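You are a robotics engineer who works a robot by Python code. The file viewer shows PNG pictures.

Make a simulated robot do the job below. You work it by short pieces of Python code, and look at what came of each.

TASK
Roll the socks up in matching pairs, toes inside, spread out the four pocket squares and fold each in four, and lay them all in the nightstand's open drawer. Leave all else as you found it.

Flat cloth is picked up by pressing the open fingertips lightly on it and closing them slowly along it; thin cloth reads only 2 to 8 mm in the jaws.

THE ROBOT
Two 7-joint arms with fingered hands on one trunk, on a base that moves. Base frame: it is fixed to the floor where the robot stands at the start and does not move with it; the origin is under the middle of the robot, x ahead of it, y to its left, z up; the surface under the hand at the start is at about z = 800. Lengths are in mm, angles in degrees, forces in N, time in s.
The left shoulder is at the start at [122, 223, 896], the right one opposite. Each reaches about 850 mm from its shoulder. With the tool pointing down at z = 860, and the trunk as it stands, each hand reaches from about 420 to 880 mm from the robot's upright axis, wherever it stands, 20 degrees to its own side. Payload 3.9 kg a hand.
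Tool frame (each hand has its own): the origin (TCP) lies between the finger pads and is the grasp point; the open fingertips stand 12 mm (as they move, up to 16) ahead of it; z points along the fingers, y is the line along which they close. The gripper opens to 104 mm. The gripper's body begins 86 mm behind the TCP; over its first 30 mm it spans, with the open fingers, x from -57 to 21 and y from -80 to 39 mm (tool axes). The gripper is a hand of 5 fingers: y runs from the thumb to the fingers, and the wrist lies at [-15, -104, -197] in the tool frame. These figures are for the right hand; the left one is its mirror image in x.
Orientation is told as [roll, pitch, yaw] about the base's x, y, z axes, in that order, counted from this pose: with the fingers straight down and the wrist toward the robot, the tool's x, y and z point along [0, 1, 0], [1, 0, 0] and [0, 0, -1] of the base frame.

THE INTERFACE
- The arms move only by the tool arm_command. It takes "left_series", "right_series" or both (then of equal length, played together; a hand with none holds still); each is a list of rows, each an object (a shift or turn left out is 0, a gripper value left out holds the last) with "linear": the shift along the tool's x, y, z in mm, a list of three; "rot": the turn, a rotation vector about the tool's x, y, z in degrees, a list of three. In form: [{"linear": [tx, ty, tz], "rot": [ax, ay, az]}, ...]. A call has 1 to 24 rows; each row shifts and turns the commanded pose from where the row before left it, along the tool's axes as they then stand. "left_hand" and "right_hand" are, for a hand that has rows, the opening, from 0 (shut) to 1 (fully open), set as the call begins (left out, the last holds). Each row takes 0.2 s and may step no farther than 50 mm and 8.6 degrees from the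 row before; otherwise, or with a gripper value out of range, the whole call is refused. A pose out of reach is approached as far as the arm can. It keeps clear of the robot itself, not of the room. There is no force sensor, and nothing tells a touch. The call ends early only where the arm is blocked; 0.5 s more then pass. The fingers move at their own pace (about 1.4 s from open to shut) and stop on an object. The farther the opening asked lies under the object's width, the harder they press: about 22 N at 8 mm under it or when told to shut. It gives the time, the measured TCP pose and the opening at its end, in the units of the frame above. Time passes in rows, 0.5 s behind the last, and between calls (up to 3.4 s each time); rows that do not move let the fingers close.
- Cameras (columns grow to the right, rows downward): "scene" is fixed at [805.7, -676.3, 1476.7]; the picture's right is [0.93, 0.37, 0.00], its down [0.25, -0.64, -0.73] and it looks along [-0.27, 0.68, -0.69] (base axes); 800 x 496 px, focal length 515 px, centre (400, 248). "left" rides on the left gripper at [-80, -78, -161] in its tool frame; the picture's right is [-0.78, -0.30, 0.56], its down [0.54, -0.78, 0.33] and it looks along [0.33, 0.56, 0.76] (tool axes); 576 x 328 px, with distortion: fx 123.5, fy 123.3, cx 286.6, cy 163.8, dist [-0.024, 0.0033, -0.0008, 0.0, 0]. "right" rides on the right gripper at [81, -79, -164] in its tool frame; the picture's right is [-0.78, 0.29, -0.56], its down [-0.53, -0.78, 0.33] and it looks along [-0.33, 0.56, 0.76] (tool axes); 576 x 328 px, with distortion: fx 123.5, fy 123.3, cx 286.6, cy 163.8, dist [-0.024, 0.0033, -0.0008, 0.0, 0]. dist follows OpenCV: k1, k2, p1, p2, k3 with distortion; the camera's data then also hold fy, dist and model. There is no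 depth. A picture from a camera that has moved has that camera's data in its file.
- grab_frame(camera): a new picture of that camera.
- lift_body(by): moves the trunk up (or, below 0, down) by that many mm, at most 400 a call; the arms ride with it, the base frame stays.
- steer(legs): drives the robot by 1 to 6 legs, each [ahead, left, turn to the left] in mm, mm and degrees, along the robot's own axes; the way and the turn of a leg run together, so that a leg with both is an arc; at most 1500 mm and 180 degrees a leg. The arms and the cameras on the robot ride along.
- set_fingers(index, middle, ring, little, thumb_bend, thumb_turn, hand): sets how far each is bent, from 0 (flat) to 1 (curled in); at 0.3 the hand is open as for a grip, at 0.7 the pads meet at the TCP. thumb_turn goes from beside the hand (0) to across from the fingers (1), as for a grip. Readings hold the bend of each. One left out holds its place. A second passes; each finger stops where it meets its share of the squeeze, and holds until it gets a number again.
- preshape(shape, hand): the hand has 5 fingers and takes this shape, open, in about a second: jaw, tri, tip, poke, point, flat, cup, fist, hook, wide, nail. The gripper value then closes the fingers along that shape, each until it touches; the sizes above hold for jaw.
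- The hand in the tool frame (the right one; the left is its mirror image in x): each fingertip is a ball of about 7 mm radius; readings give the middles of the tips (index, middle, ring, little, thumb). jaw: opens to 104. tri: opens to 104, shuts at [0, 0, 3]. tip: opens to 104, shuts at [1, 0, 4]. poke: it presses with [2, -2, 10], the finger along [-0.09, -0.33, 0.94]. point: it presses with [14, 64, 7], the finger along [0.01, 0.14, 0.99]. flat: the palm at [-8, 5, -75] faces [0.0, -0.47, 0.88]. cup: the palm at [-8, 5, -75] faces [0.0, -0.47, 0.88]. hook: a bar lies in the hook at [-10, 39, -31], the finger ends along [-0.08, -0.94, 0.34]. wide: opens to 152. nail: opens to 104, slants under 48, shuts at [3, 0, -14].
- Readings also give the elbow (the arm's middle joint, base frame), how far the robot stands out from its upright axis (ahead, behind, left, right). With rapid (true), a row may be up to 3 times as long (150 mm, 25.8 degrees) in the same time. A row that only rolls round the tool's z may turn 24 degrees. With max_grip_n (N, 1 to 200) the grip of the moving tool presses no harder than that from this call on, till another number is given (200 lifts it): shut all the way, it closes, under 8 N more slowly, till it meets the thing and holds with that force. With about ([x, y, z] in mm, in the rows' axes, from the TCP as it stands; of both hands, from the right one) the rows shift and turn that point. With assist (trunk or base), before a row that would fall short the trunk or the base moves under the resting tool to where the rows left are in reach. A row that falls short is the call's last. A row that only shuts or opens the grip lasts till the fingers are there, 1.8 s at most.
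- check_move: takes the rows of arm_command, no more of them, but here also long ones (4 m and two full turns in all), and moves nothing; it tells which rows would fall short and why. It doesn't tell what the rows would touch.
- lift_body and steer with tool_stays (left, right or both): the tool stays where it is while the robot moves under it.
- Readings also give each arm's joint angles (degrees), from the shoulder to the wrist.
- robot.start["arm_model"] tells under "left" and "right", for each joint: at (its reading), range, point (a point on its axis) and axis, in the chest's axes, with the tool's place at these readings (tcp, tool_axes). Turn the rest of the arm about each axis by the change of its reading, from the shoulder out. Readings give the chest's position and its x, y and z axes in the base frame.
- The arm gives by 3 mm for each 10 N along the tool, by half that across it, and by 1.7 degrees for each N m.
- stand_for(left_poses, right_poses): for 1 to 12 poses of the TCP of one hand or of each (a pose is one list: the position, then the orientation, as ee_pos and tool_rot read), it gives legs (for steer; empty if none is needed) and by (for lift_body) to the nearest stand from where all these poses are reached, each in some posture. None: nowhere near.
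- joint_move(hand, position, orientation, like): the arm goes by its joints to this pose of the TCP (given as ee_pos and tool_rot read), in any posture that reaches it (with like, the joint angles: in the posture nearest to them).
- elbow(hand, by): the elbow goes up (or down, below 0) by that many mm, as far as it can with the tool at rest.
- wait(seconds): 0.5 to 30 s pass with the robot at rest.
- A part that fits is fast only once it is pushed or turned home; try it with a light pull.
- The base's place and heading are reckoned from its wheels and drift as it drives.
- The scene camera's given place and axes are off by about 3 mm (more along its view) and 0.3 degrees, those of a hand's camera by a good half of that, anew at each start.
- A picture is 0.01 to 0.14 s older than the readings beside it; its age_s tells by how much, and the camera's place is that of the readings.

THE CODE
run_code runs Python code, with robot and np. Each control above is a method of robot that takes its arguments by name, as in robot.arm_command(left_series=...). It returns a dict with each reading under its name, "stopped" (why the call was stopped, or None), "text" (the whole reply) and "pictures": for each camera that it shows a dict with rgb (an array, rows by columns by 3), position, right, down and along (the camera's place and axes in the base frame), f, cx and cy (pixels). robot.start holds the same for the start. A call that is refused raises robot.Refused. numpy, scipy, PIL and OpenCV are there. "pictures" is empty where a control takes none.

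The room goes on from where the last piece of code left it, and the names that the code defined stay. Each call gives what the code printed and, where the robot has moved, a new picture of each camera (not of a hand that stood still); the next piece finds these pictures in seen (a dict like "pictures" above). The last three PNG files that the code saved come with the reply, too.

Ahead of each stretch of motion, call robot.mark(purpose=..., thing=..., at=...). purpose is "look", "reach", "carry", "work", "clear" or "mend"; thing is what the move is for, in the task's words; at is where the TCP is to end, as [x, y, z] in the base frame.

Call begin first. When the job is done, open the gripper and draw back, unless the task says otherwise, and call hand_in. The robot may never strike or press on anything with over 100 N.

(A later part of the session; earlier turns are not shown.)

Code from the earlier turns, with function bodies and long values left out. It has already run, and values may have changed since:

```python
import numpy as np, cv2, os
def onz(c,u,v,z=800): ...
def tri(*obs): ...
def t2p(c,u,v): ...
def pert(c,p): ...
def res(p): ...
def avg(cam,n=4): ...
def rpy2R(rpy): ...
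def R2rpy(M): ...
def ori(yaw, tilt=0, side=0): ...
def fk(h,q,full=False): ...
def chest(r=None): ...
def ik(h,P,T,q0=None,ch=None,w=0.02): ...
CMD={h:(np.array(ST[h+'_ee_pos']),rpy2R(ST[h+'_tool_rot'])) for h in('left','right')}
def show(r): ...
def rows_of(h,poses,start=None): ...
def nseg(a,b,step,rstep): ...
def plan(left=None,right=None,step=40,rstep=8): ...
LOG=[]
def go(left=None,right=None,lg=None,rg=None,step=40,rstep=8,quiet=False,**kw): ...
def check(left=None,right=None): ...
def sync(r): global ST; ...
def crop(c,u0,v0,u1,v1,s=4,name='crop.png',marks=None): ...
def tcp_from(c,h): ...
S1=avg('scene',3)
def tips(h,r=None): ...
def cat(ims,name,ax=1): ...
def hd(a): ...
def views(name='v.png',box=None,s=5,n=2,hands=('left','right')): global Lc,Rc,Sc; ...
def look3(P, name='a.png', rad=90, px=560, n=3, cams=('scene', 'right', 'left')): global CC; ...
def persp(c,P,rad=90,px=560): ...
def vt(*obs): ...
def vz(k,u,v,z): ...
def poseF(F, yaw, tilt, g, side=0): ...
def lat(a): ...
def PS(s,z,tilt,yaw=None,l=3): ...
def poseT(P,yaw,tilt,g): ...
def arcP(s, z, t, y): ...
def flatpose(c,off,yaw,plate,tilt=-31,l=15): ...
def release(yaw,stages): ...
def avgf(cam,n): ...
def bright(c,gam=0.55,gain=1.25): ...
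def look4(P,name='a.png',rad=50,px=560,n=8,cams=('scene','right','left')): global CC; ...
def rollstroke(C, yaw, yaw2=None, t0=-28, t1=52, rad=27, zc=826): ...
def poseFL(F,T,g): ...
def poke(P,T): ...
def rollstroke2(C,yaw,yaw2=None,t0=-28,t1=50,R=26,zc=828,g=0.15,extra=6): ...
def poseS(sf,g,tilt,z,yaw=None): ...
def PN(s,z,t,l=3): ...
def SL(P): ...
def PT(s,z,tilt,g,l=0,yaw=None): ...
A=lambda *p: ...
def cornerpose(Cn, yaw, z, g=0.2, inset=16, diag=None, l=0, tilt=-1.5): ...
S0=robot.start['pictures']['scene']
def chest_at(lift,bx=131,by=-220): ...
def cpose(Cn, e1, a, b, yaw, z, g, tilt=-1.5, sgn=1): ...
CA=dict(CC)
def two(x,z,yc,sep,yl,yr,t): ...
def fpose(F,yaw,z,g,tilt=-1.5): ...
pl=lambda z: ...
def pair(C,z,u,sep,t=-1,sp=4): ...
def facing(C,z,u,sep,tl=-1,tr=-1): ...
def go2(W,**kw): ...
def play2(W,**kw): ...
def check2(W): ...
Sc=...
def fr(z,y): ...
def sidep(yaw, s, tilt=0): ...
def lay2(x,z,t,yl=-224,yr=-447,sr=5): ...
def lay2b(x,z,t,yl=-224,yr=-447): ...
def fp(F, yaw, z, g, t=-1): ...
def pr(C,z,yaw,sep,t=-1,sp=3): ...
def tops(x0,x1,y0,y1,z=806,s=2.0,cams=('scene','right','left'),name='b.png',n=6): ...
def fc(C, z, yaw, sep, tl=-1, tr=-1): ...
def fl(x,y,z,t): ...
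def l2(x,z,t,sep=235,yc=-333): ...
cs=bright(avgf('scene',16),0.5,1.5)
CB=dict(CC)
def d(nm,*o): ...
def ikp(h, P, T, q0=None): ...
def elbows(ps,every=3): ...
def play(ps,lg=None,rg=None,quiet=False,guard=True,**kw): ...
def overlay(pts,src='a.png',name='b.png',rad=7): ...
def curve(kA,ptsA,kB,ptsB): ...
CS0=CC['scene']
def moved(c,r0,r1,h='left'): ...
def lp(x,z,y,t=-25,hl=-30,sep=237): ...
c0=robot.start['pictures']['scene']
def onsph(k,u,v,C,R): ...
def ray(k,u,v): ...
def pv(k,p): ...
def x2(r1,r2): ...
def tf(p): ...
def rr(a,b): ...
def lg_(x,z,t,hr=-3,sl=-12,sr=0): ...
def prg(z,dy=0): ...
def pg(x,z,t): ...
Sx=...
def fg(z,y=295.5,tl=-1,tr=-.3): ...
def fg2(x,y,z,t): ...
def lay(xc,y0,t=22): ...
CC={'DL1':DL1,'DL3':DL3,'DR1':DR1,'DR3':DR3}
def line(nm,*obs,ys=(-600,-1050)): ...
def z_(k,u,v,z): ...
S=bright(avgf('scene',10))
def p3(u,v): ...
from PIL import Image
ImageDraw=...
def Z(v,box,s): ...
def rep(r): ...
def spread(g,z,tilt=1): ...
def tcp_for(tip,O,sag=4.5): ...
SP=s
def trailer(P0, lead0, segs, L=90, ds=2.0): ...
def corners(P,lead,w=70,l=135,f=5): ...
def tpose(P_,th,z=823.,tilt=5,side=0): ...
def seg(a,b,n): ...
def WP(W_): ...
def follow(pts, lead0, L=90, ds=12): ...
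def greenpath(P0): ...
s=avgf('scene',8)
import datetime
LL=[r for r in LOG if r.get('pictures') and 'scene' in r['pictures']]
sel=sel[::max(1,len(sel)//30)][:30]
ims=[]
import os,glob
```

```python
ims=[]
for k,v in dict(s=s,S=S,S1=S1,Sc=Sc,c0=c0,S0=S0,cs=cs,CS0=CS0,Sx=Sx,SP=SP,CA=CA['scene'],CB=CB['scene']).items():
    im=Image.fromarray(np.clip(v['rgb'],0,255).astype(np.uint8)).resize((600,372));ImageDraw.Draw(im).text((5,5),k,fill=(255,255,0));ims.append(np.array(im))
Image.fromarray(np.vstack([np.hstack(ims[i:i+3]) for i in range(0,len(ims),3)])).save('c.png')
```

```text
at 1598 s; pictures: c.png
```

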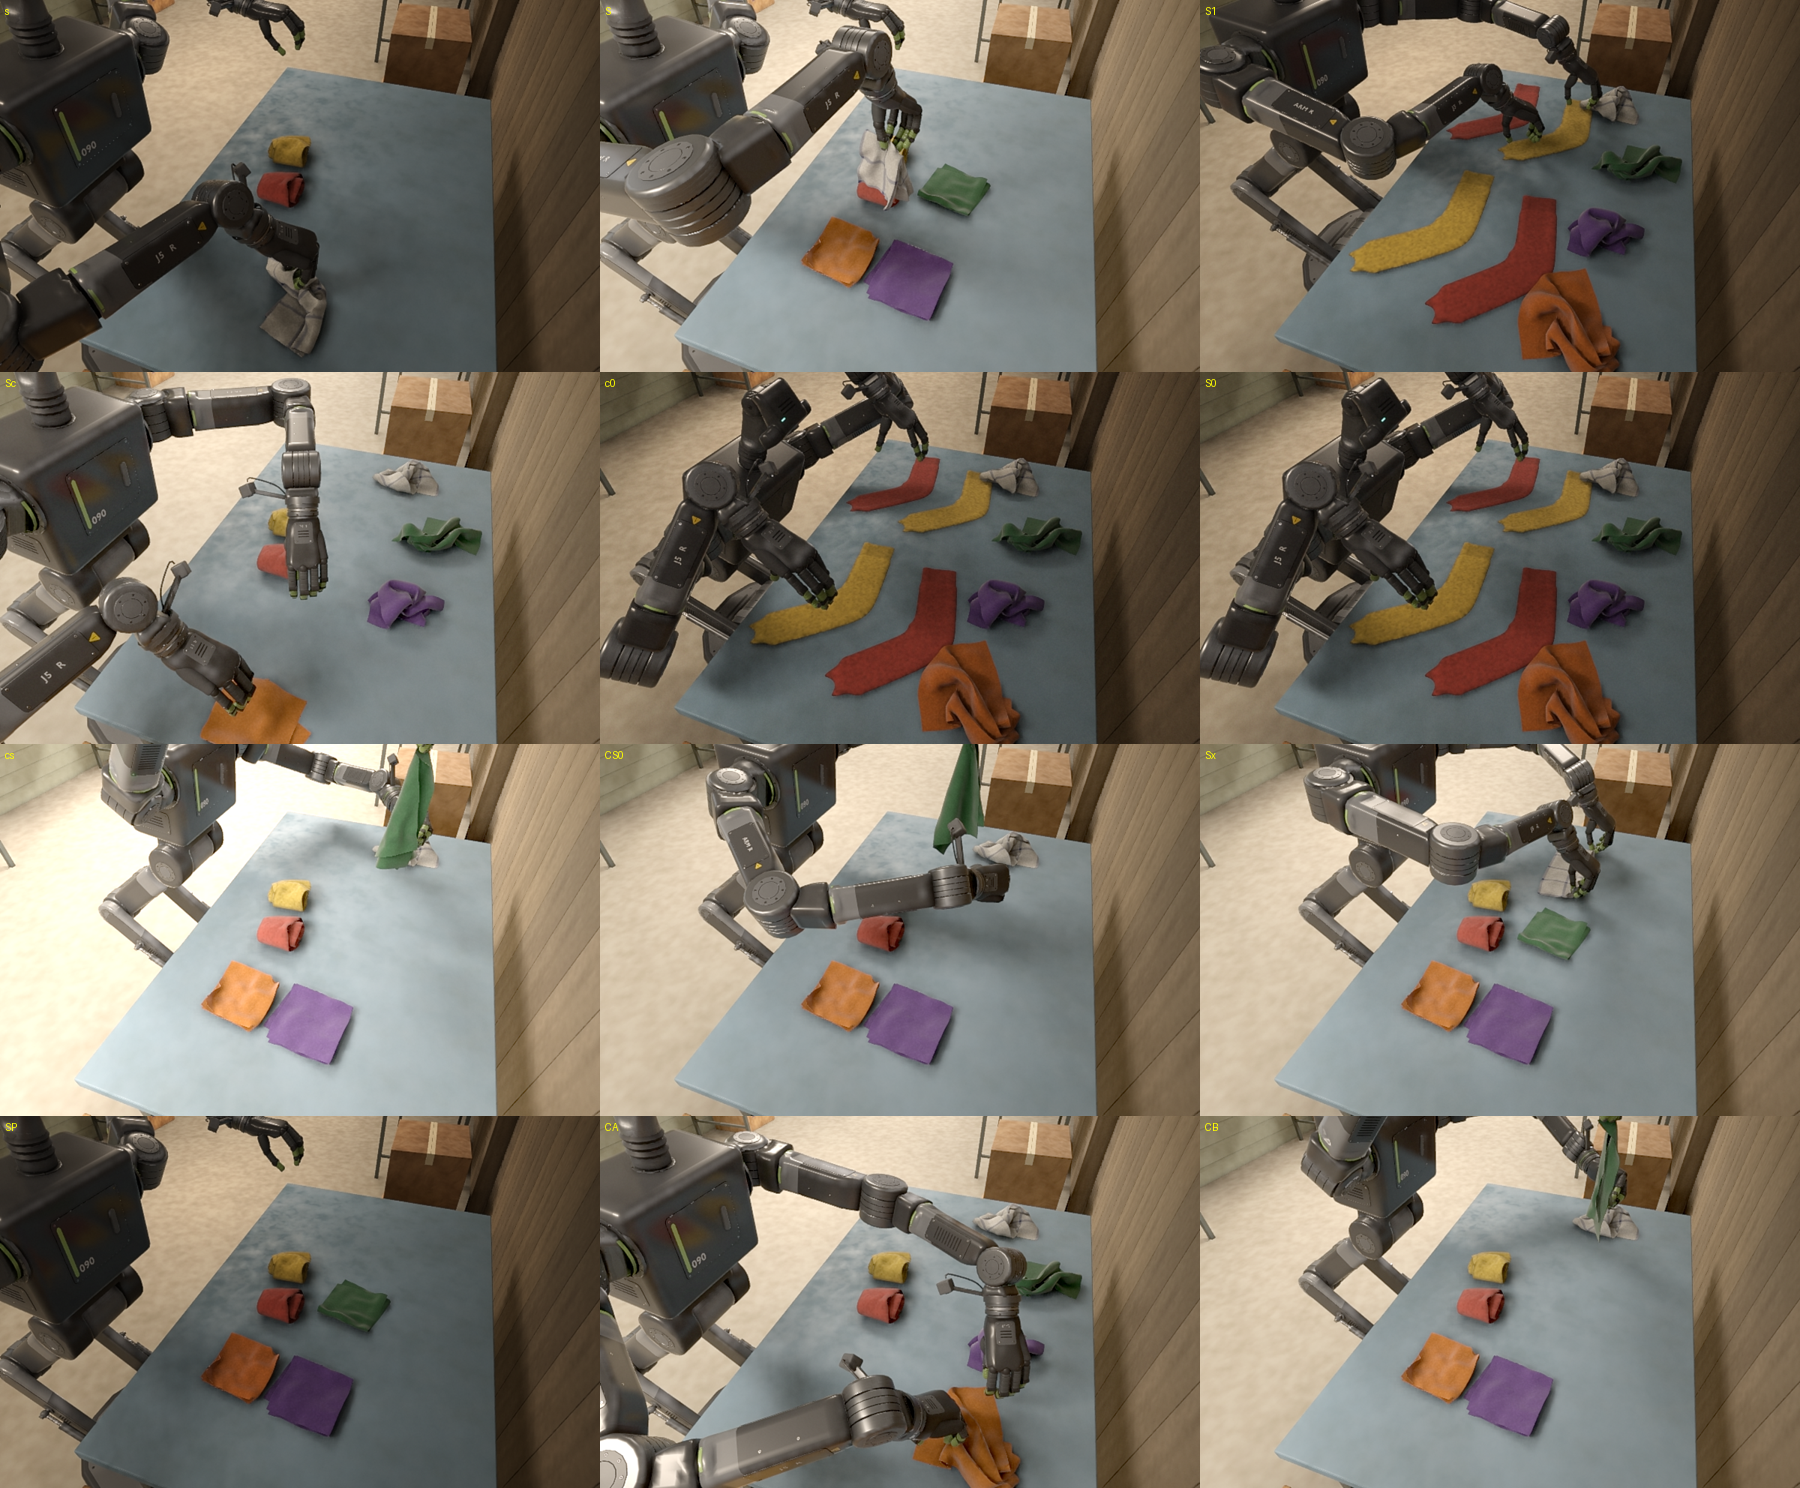

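```python
def curve3(pr,pl,n=40):
    pl=np.array(pl,float); s_=np.r_[0,np.cumsum(np.linalg.norm(np.diff(pl,axis=0),axis=1))]
    t_=np.linspace(0,s_[-1],200); Q=np.c_[np.interp(t_,s_,pl[:,0]),np.interp(t_,s_,pl[:,1])]
    for p in pr:
        R_=[vt(('right',*p),('left',*q)) for q in Q[::3]]
        i=int(np.argmin([max(r[1]) for r in R_])); print('  ',p,Q[::3][i].round(),R_[i])
print('L2 edge'); curve3([(330,757),(400,728),(470,675),(530,632),(645,345),(600,330),(552,312)],[(1520,712),(1540,660),(1545,560),(1548,470),(1528,350),(1540,295),(1490,225),(1440,205),(1380,235)])
print('stripe A'); curve3([(360,705),(410,570),(470,450),(530,360)],[(1500,650),(1440,580),(1380,490),(1345,380),(1340,280)])
print('marks',vt(('right',425,362),('left',1240,440)),vt(('right',425,285),('left',1180,390)),vt(('right',680,255),('left',1400,160)),vt(('right',700,320),('left',1490,75)),vt(('right',360,705),('left',1500,650)))
print('L1 hem'); curve3([(660,345),(610,430),(570,560),(520,680),(487,790),(430,808),(380,875),(315,840),(315,780)],[(1470,60),(1480,190),(1560,310),(1610,440),(1660,540),(1635,680),(1635,760),(1590,800),(1550,750),(1520,712)])
print('other hem'); curve3([(392,350),(450,348),(520,342)],[(1200,495),(1260,400),(1330,290),(1390,200)])
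```

```text
L2 edge
   (330, 757) [1520.  712.] (array([ 586.2, -250.7,  824.1]), [0.0, 0.0])
   (400, 728) [1541.  649.] (array([ 589. , -260.5,  825.3]), [0.1, 0.1])
   (470, 675) [1545.  554.] (array([ 594.1, -270.3,  831.7]), [0.0, 0.0])
   (530, 632) [1547.  488.] (array([ 598.6, -278.5,  835. ]), [0.0, 0.0])
   (645, 345) [1434.  208.] (array([ 627.3, -294.4,  860.2]), [0.0, 0.0])
   (600, 330) [1391.  229.] (array([ 630.8, -289.3,  858.2]), [0.1, 0.1])
   (552, 312) [1383.  234.] (array([ 630. , -283.3,  862.6]), [1.4, 1.4])
stripe A
   (360, 705) [1500.  650.] (array([ 592.1, -255.3,  828. ]), [0.0, 0.0])
   (410, 570) [1418.  547.] (array([ 609.7, -263.3,  830.3]), [0.0, 0.0])
   (470, 450) [1363.  436.] (array([ 624.6, -272.7,  835.7]), [0.1, 0.1])
   (530, 360) [1343.  338.] (array([ 634. , -281.6,  842.9]), [0.1, 0.1])
marks (array([ 641.4, -267.5,  830.1]), [0.6, 0.6]) (array([ 652.2, -268.3,  833.6]), [0.8, 0.8]) (array([ 637.6, -300.2,  861.5]), [1.0, 1.0]) (array([ 620.4, -296.8,  882.3]), [0.6, 0.6]) (array([ 592.1, -255.3,  828. ]), [0.0, 0.0])
L1 hem
   (660, 345) [1476.  143.] (array([ 620.9, -293.7,  873.7]), [0.1, 0.1])
   (610, 430) [1500.  220.] (array([ 613.3, -287.6,  868. ]), [0.0, 0.0])
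   (570, 560) [1566.  326.] (array([ 600.2, -282.2,  860.1]), [0.3, 0.3])
   (520, 680) [1611.  442.] (array([ 588.9, -275.6,  850.5]), [0.0, 0.0])
   (487, 790) [1650.  596.] (array([ 579. , -271.2,  831.7]), [0.0, 0.0])
   (430, 808) [1650.  596.] (array([ 576.1, -263.7,  840.1]), [0.0, 0.0])
   (380, 875) [1634.  761.] (array([ 571.4, -256.1,  818.3]), [0.6, 0.6])
   (315, 840) [1655.  569.] (array([ 570.9, -250.8,  859.3]), [0.1, 0.1])
   (315, 780) [1630.  479.] (array([ 575.7, -251.9,  869.9]), [0.1, 0.1])
other hem
   (392, 350) [1200.  495.] (array([ 646.9, -263. ,  820.6]), [0.5, 0.5])
   (450, 348) [1330.  290.] (array([ 628.2, -270.2,  861.6]), [0.0, 0.0])
   (520, 342) [1380.  215.] (array([ 625.1, -278.1,  869.7]), [0.5, 0.5])
at 1598 s; pictures: none, as the robot has not moved
```

```python
print(CMD['right'][0],CMD['left'][0])
robot.mark(purpose='work',thing='grey pocket square: lift its corner to spread it out',at=[665,-325,985])
W_=WP([(657,-305,905,25,0,0),(661,-315,945,25,0,-3),(665,-325,985,25,0,-6)])
r=check(right=W_)
if 'every row' in r['text']:
    go(right=W_,step=22,max_grip_n=7)
    look4(A(635,-290,885),'a.png',rad=130,px=620)
```

```text
[ 655. -300.  875.] [ 625. -170.  885.]
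every row is in reach
right fingertips at the last pose, as now bent (base frame): [[664.0, -322.0, 978.0], [669.0, -338.0, 978.0], [675.0, -353.0, 982.0], [682.0, -366.0, 994.0], [658.0, -332.0, 978.0]]
t 1600.3 stopped None
left [625.2, -171.4, 884.7] [0.0, -12.0, -68.1] w 36.3 err [ 0.2 -1.4 -0.3] bend [0.55, 0.56, 0.56, 0.56, 0.56, 1.0] q [-66, 136, 57, 105, 122, -21, -30]
right [663.5, -327.9, 982.1] [0.3, -5.8, 25.1] w 0.0 err [-1.5 -2.9 -2.9] bend [0.71, 0.71, 0.72, 0.72, 0.7, 1.0] q [101, 40, -84, 108, 66, -66, 48]
at 1601 s; pictures: scene, right, a.png
```

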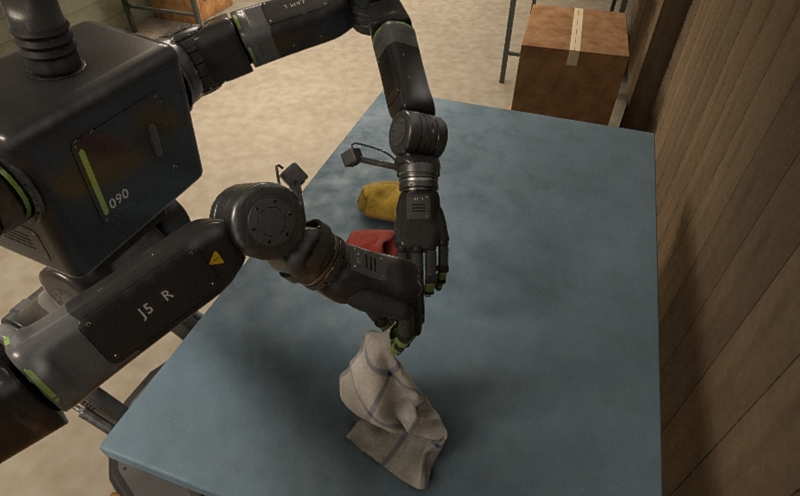

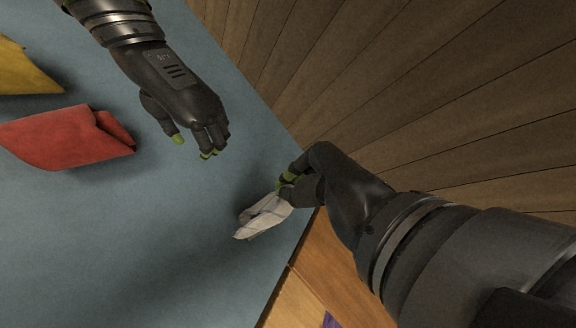

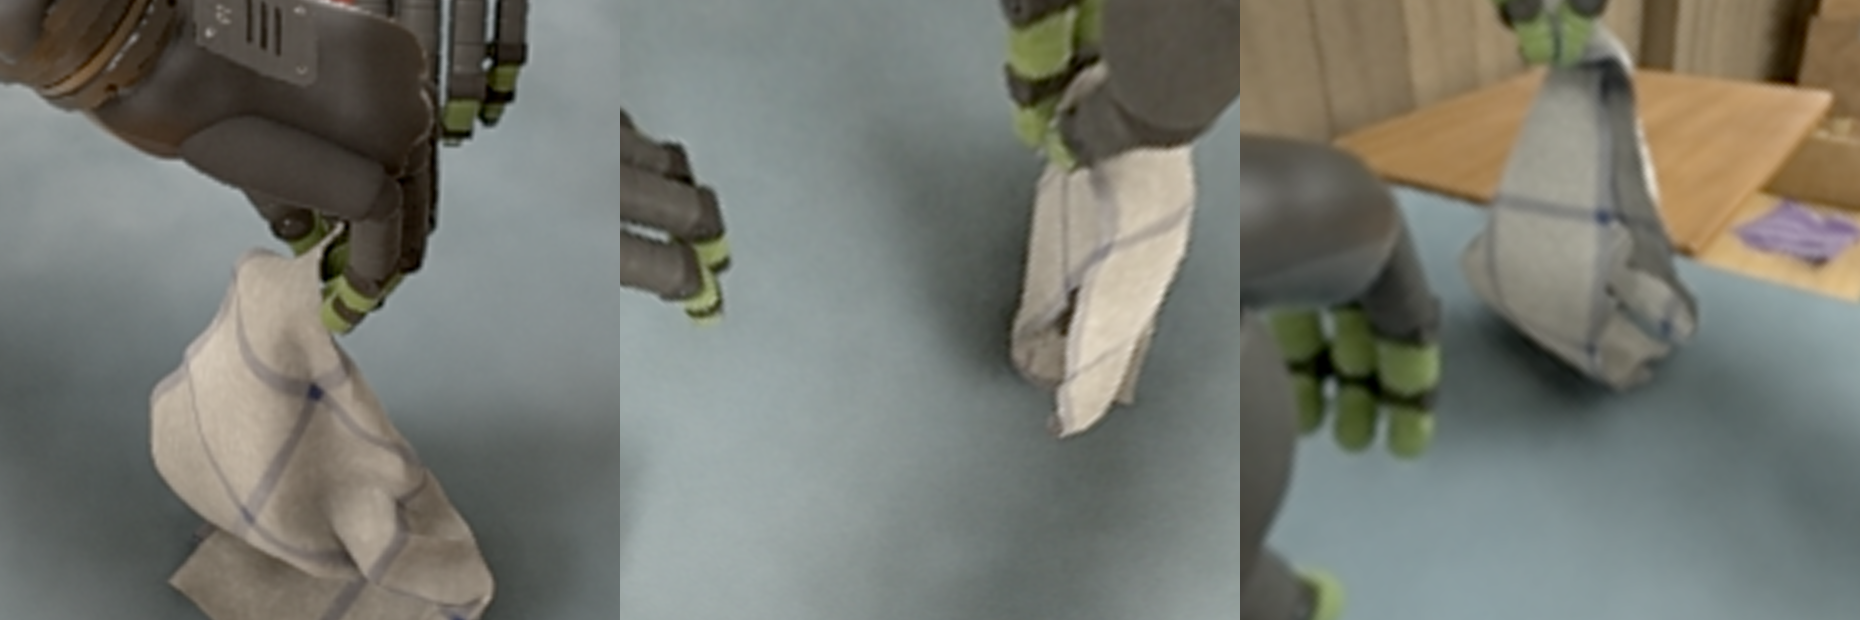

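```python
look4(A(645,-330,885),'a.png',rad=105,px=900,n=16,cams=('scene','left'))
```

```text
at 1601 s; pictures: a.png
```

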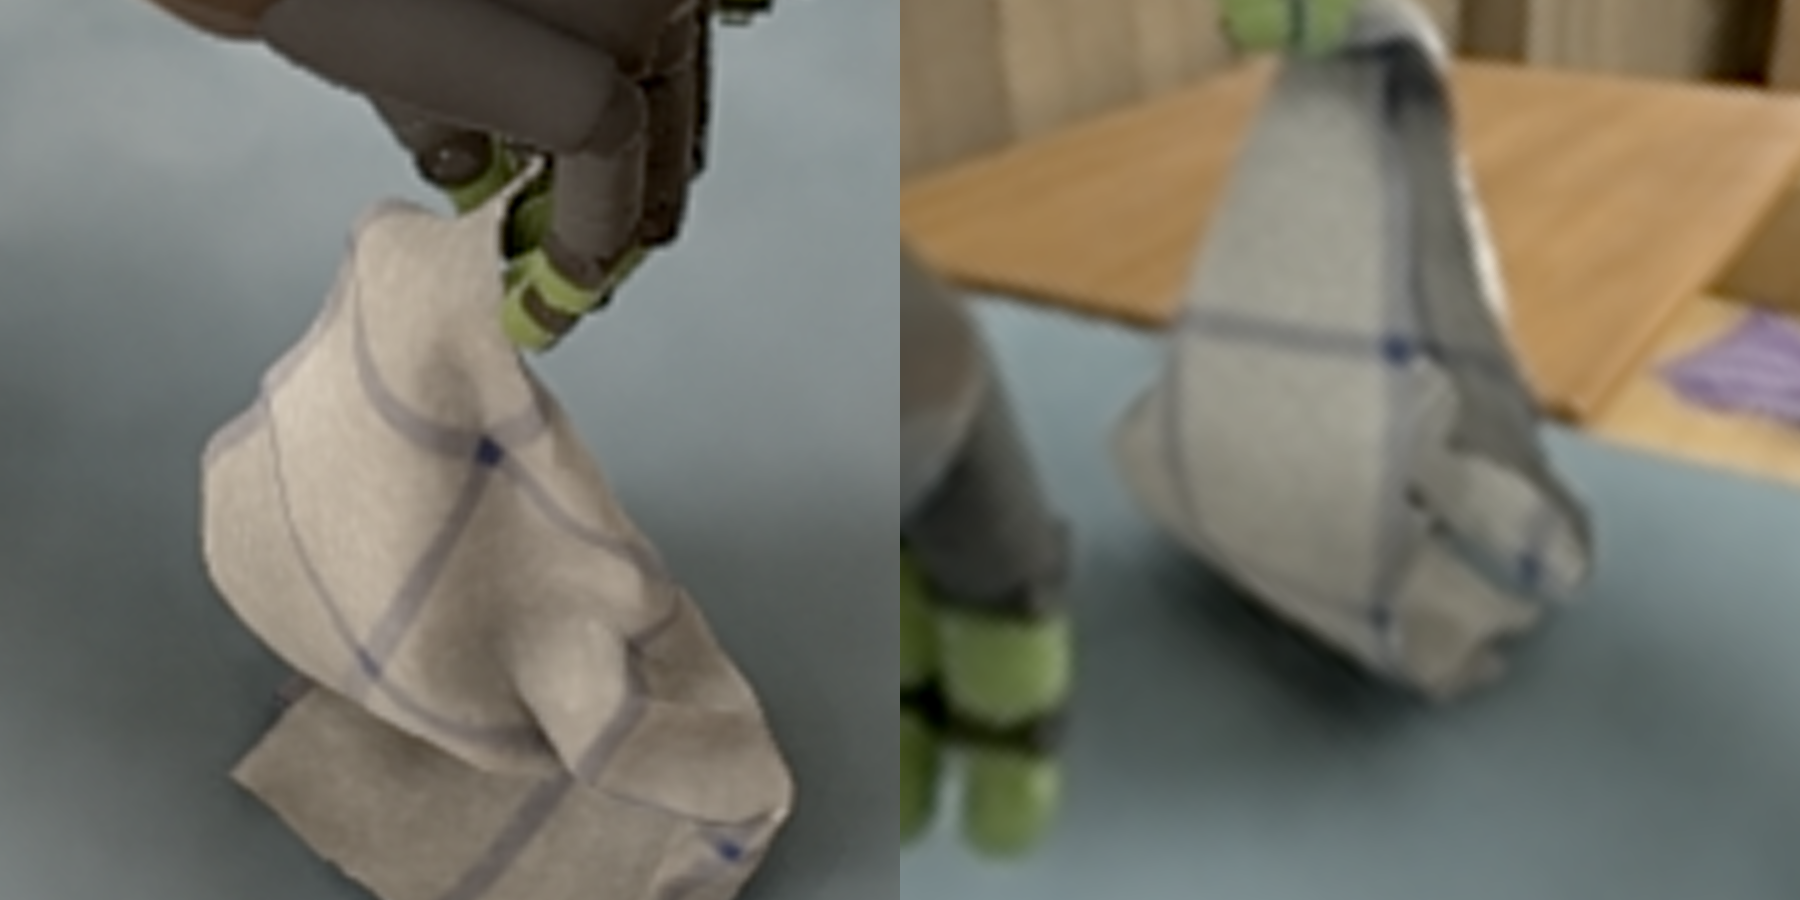

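```python
look4(A(640,-320,885),'a.png',rad=75,px=900,n=24,cams=('right','left'))
print(CC['left']['position'],CC['right']['position'])
```

```text
[ 511.9  -98.8 1026.4] [ 543.4 -296.2 1136.7]
at 1601 s; pictures: a.png
```

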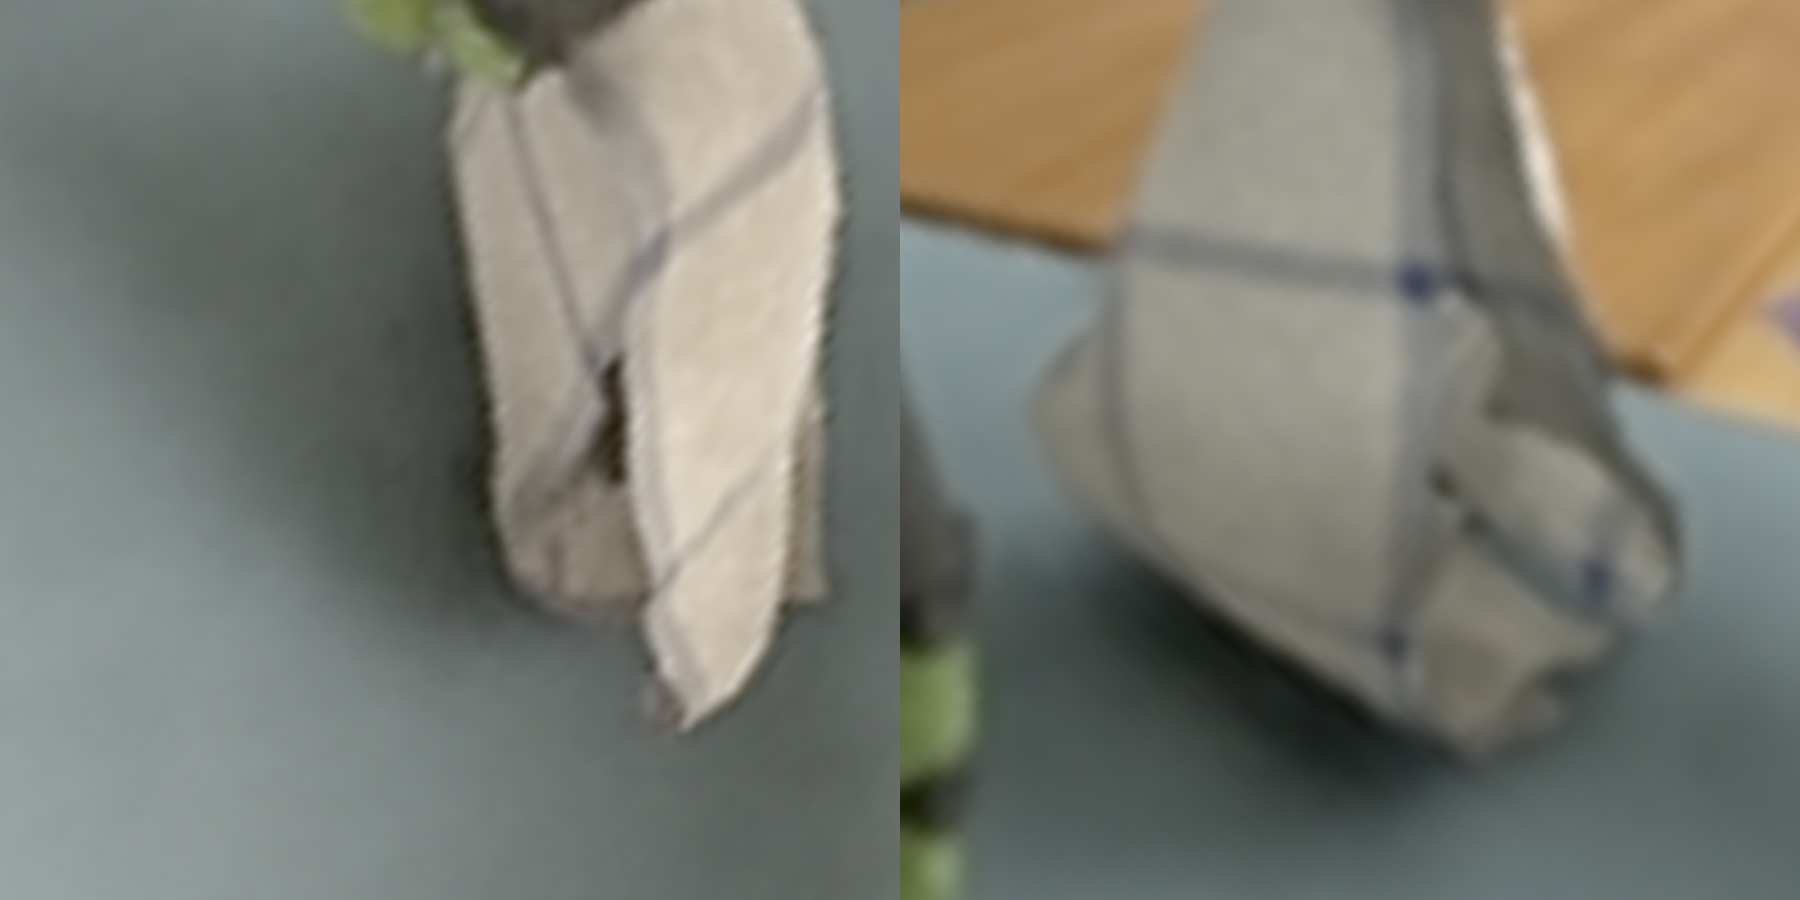

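```python
robot.mark(purpose='work',thing='grey pocket square: lift its corner to spread it out',at=[690,-340,1150])
W_=WP([(672,-332,1040,24,0,-12),(682,-338,1100,22,0,-18),(690,-340,1150,20,0,-24)])
r=check(right=W_)
if 'every row' in r['text']:
    go(right=W_,step=30,max_grip_n=7)
    look4(A(680,-345,985),'a.png',rad=200,px=620)
```

```text
every row is in reach
right fingertips at the last pose, as now bent (base frame): [[691.0, -337.0, 1144.0], [695.0, -354.0, 1143.0], [699.0, -370.0, 1147.0], [700.0, -385.0, 1158.0], [685.0, -347.0, 1141.0]]
t 1602.5 stopped None
left [625.3, -171.4, 884.9] [0.0, -12.0, -68.1] w 36.3 err [ 0.3 -1.4 -0.1] bend [0.55, 0.56, 0.56, 0.56, 0.56, 1.0] q [-66, 136, 57, 105, 122, -21, -30]
right [689.7, -344.6, 1146.5] [0.5, -23.9, 19.9] w 0.0 err [-0.3 -4.6 -3.5] bend [0.71, 0.71, 0.72, 0.72, 0.7, 1.0] q [112, 43, -76, 107, 65, -67, 50]
at 1606 s; pictures: scene, right, a.png
```

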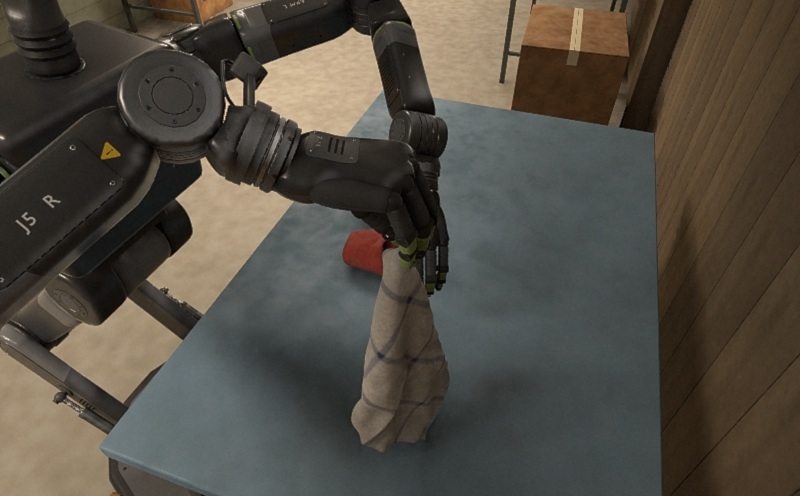

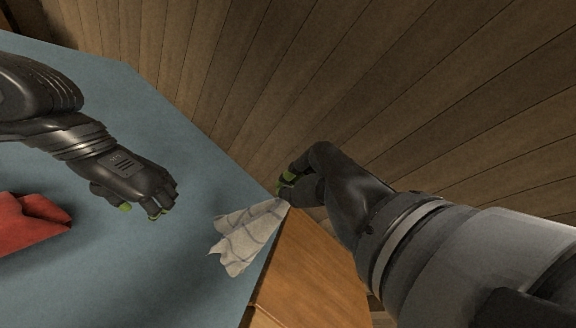

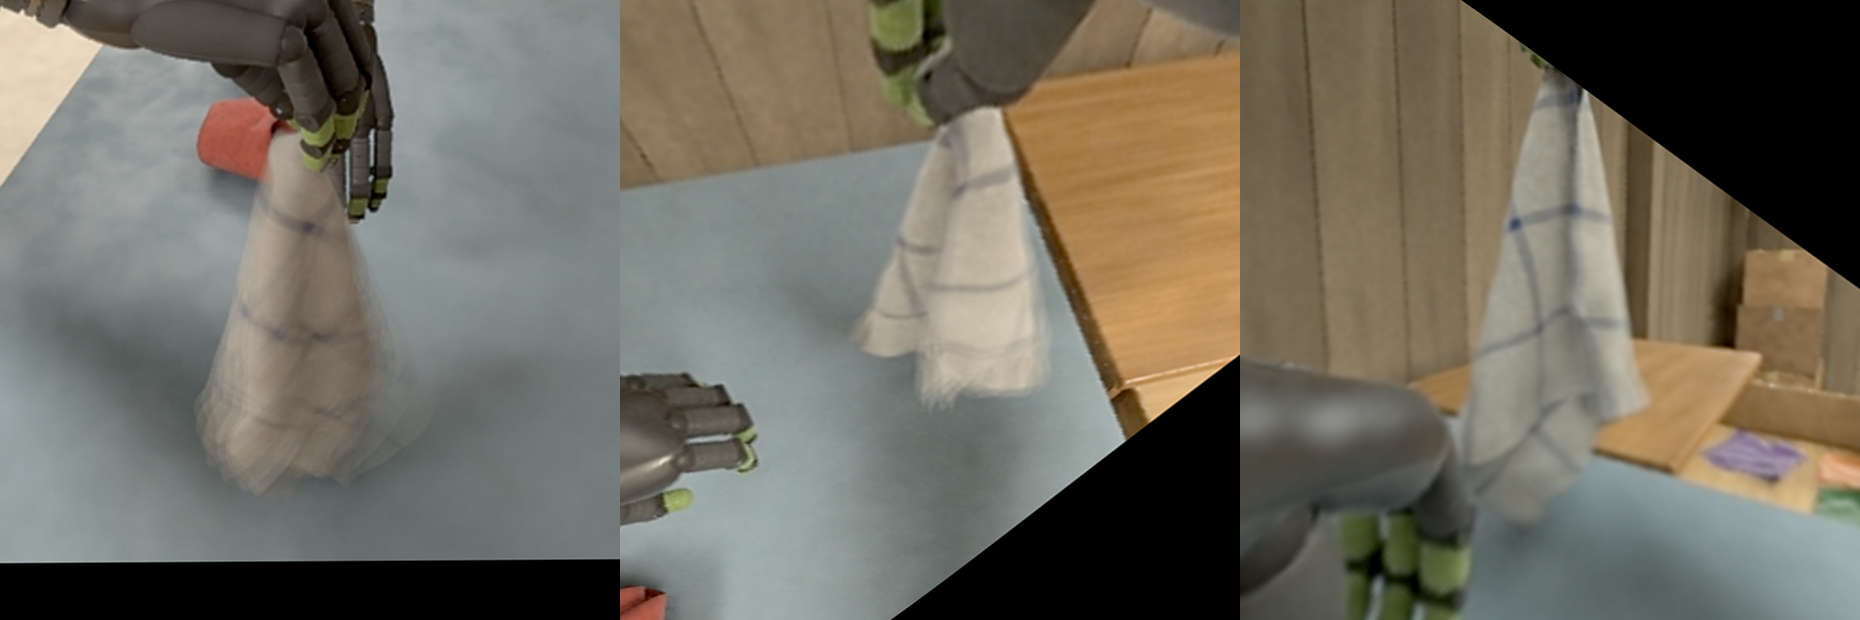

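```python
look4(A(680,-345,985),'b.png',rad=200,px=620,n=10)
look4(A(680,-345,900),'a.png',rad=110,px=620,n=10)
```

```text
at 1609 s; pictures: b.png, a.png
```

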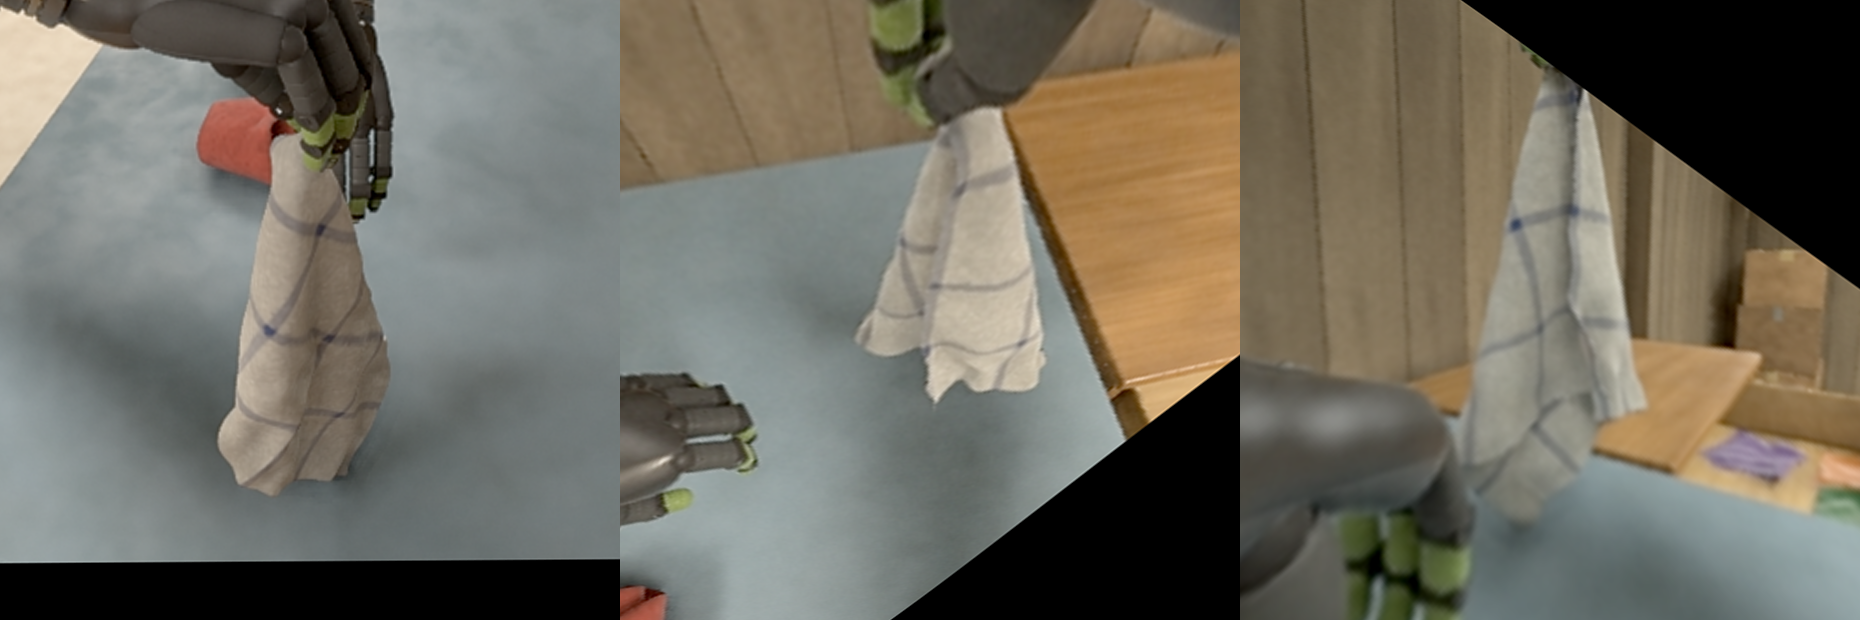

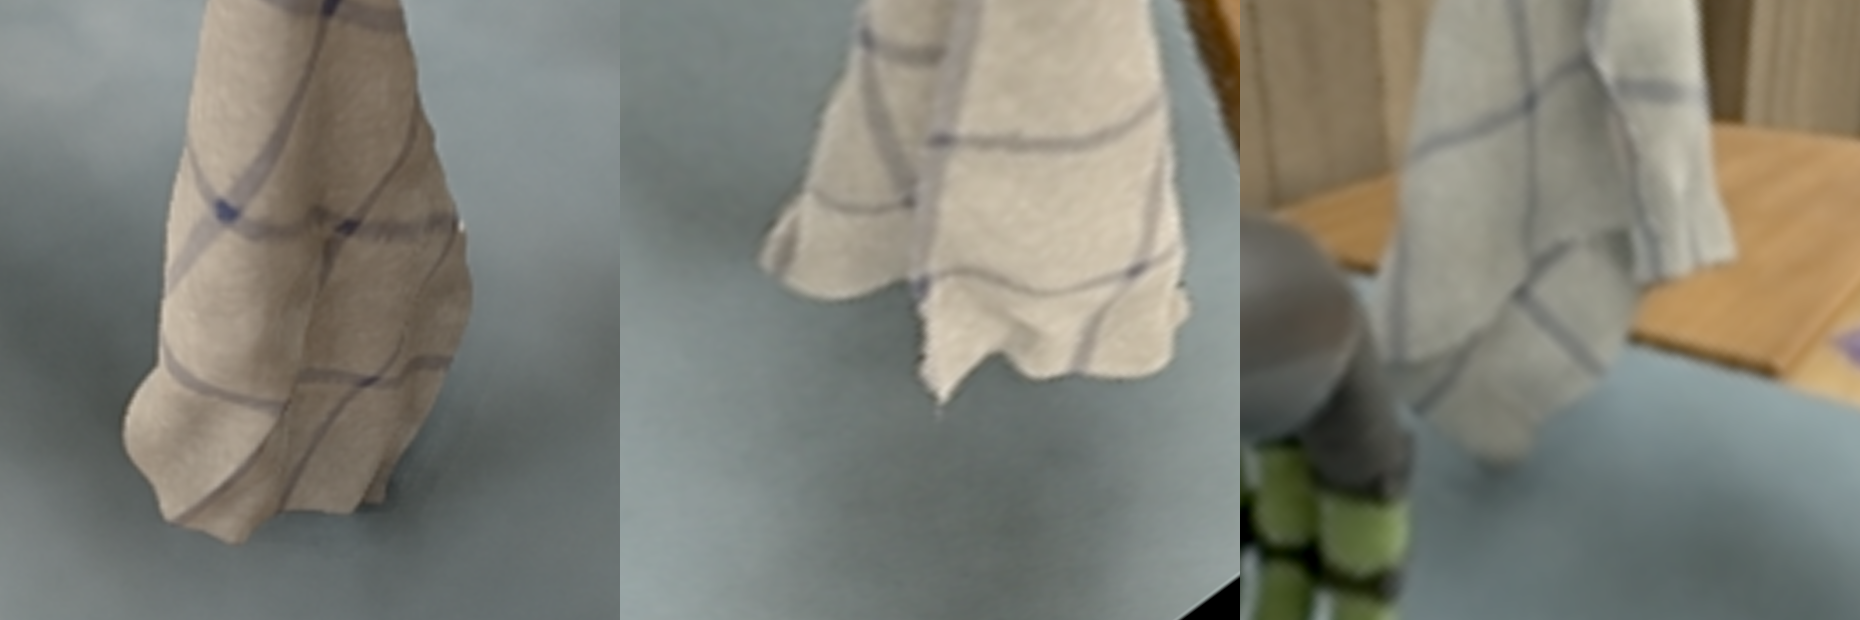

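```python
for nm,o in dict(cA=(('right',940,410),('left',1735,260)),cA2=(('right',940,410),('left',1640,282)),m3=(('right',922,283),('left',1622,92)),m3b=(('right',922,283),('left',1590,60)),m3c=(('right',922,283),('left',1700,92)),notch=(('right',1000,352),('left',1735,260)),bot=(('scene',385,500),('left',1505,470))).items():
    print(nm,vt(*o))
look4(A(650,-340,920),'a.png',rad=70,px=900,n=24,cams=('right','left'))
```

```text
cA (array([ 621.7, -341.9,  935.5]), [10.4, 10.4])
cA2 (array([ 638.9, -339.4,  920.7]), [2.3, 2.3])
m3 (array([ 652.9, -339.2,  980.6]), [2.7, 2.7])
m3b (array([ 655.7, -336.1,  988. ]), [3.4, 3.4])
m3c (array([ 639.7, -342. ,  985.7]), [13.3, 13.3])
notch (array([ 635.5, -365.7,  927.4]), [14.4, 14.4])
bot (array([ 717.4, -363.9,  809.7]), [0.8, 0.8])
at 1609 s; pictures: a.png
```

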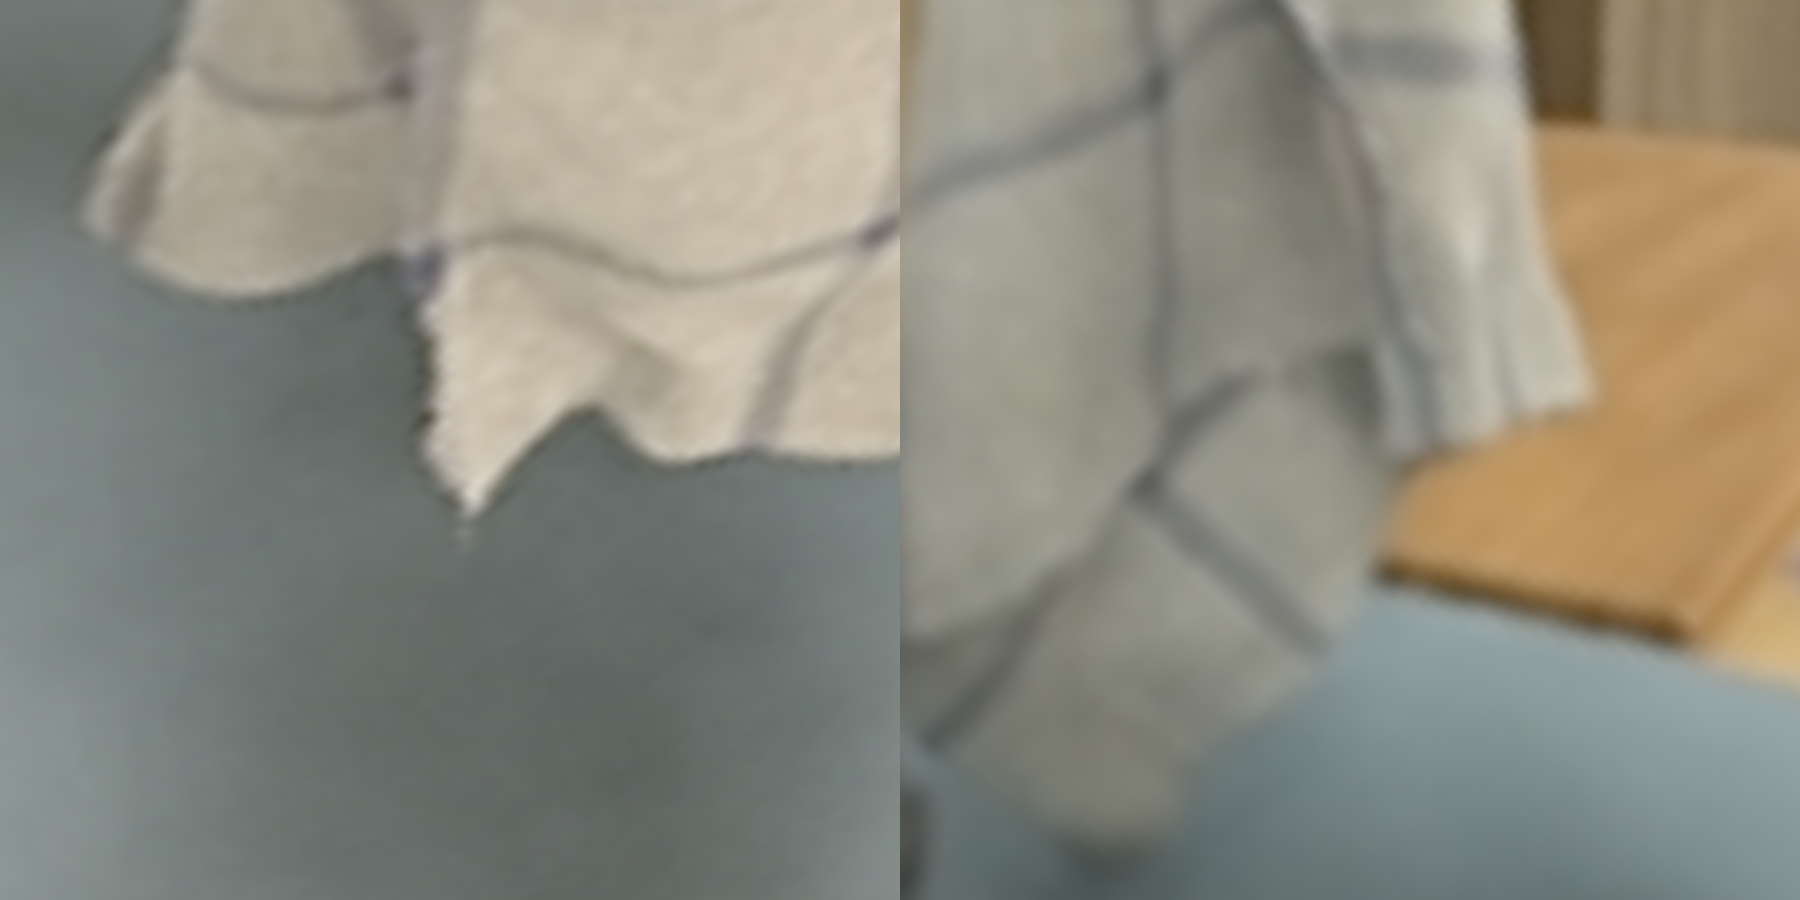

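```python
print('hem'); curve3([(405,180),(408,270),(420,320),(432,380),(425,460),(470,520),(465,545)],[(1280,0),(1315,80),(1345,250),(1375,350),(1395,465)])
print('bottom'); curve3([(425,460),(470,520),(520,460),(590,408),(630,440),(670,460),(760,448),(880,458)],[(1395,465),(1440,445),(1510,420),(1595,395),(1560,310),(1530,130)])
print('stripe'); curve3([(440,255),(520,235),(600,262),(700,282)],[(1335,55),(1420,58),(1520,68)])
print('B'); curve3([(398,90),(300,108),(200,72)],[(1280,10),(1155,88),(1020,150),(905,198)])
print('B2'); curve3([(398,255),(320,280),(240,298),(140,262),(90,220)],[(1370,345),(1240,375),(1100,540),(990,620),(905,640)])
print(tips('right').round())
```

```text
hem
   (405, 180) [1280.    0.] (array([ 662.1, -337.5,  988.9]), [1.8, 1.8])
   (408, 270) [1306.   60.] (array([ 654.7, -335.4,  980.6]), [0.1, 0.1])
   (420, 320) [1325.  137.] (array([ 652.1, -336.3,  969.6]), [0.0, 0.0])
   (432, 380) [1344.  244.] (array([ 649.3, -337.2,  953.7]), [0.1, 0.1])
   (425, 460) [1375.  348.] (array([ 642.7, -334.8,  939.2]), [0.1, 0.1])
   (470, 520) [1395.  463.] (array([ 640.3, -340.3,  919.1]), [1.8, 1.8])
   (465, 545) [1395.  463.] (array([ 637.6, -338.2,  920. ]), [3.3, 3.3])
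bottom
   (425, 460) [1395.  465.] (array([ 644.9, -337.2,  920.8]), [4.0, 4.0])
   (470, 520) [1422.  453.] (array([ 637.8, -340.8,  921.6]), [0.0, 0.0])
   (520, 460) [1395.  465.] (array([ 648.1, -351. ,  914.2]), [0.2, 0.2])
   (590, 408) [1395.  465.] (array([ 656.1, -364.6,  908.2]), [0.7, 0.7])
   (630, 440) [1532.  140.] (array([ 630.6, -361. ,  966.9]), [0.1, 0.1])
   (670, 460) [1544.  212.] (array([ 631. , -367.7,  954.2]), [0.0, 0.0])
   (760, 448) [1518.  418.] (array([ 644.1, -389.3,  910.9]), [0.1, 0.1])
   (880, 458) [1589.  381.] (array([ 638.1, -407. ,  913.5]), [0.0, 0.0])
stripe
   (440, 255) [1335.   55.] (array([ 654.4, -340.4,  981.1]), [1.6, 1.6])
   (520, 235) [1341.   55.] (array([ 657.9, -351. ,  978.7]), [0.0, 0.0])
   (600, 262) [1402.   57.] (array([ 652.6, -360.8,  977.4]), [0.0, 0.0])
   (700, 282) [1466.   63.] (array([ 648.1, -373.8,  975.1]), [0.1, 0.1])
B
   (398, 90) [1151.   90.] (array([ 685.2, -339.5,  972.9]), [0.1, 0.1])
   (300, 108) [1093.  116.] (array([ 685.9, -325.7,  971.1]), [0.1, 0.1])
   (200, 72) [977. 168.] (array([ 697.8, -312.7,  964.5]), [0.1, 0.1])
B2
   (398, 255) [1136.  497.] (array([ 691. , -339.1,  904. ]), [0.1, 0.1])
   (320, 280) [1089.  548.] (array([ 690.8, -325.5,  900. ]), [0.1, 0.1])
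   (240, 298) [1034.  588.] (array([ 691.1, -311.6,  898.2]), [0.1, 0.1])
   (140, 262) [908. 639.] (array([ 703.2, -295.6,  893.2]), [0.2, 0.2])
   (90, 220) [908. 639.] (array([ 705.7, -291.3,  896.6]), [5.3, 5.3])
[[ 691. -338. 1144.]
 [ 695. -354. 1143.]
 [ 699. -370. 1146.]
 [ 701. -385. 1158.]
 [ 686. -347. 1141.]]
at 1609 s; pictures: none, as the robot has not moved
```

```python
Tg=sidep(22,-60,0); Pg=A(649,-352,930)
Ppre=Pg-55*Tg[:,2]
print(Tg.round(2),Ppre)
W_=[(A(620,-215,935),sidep(-25,-28,-5)),(Ppre,Tg)]
r=check(left=W_+[(Pg,Tg)])
ps_=plan(left=W_)
print(elbows(ps_)['left'].round())
if 'every row' in r['text']:
    robot.mark(purpose='reach',thing='grey pocket square: its second corner',at=Pg.round().tolist())
    play(ps_,lg=.36)
    look4(A(645,-335,935),'a.png',rad=70,px=620,n=12)
```

```text
[[-0.19  0.93  0.32]
 [ 0.46  0.37 -0.8 ]
 [-0.87  0.   -0.5 ]] [ 631.15696455 -307.83693754  957.5       ]
left hand would fall short: row 2, 3 (row 2: joint 1, 2 at its end (1 is at the shoulder); short by 34.0 mm and 18.0 degrees; another posture of the arm reaches the last pose; with assist the robot looks for a place from which the rows are in reach)
left fingertips at the last pose, as now bent (base frame): [[675.0, -350.0, 933.0], [670.0, -342.0, 918.0], [667.0, -331.0, 906.0], [662.0, -313.0, 899.0], [625.0, -366.0, 928.0]]
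[[ 415.  178. 1197.]
 [ 414.  172. 1210.]
 [ 415.  169. 1214.]
 [ 431.  156. 1198.]
 [ 443.  145. 1183.]
 [ 443.  145. 1183.]]
at 1609 s; pictures: scene
```

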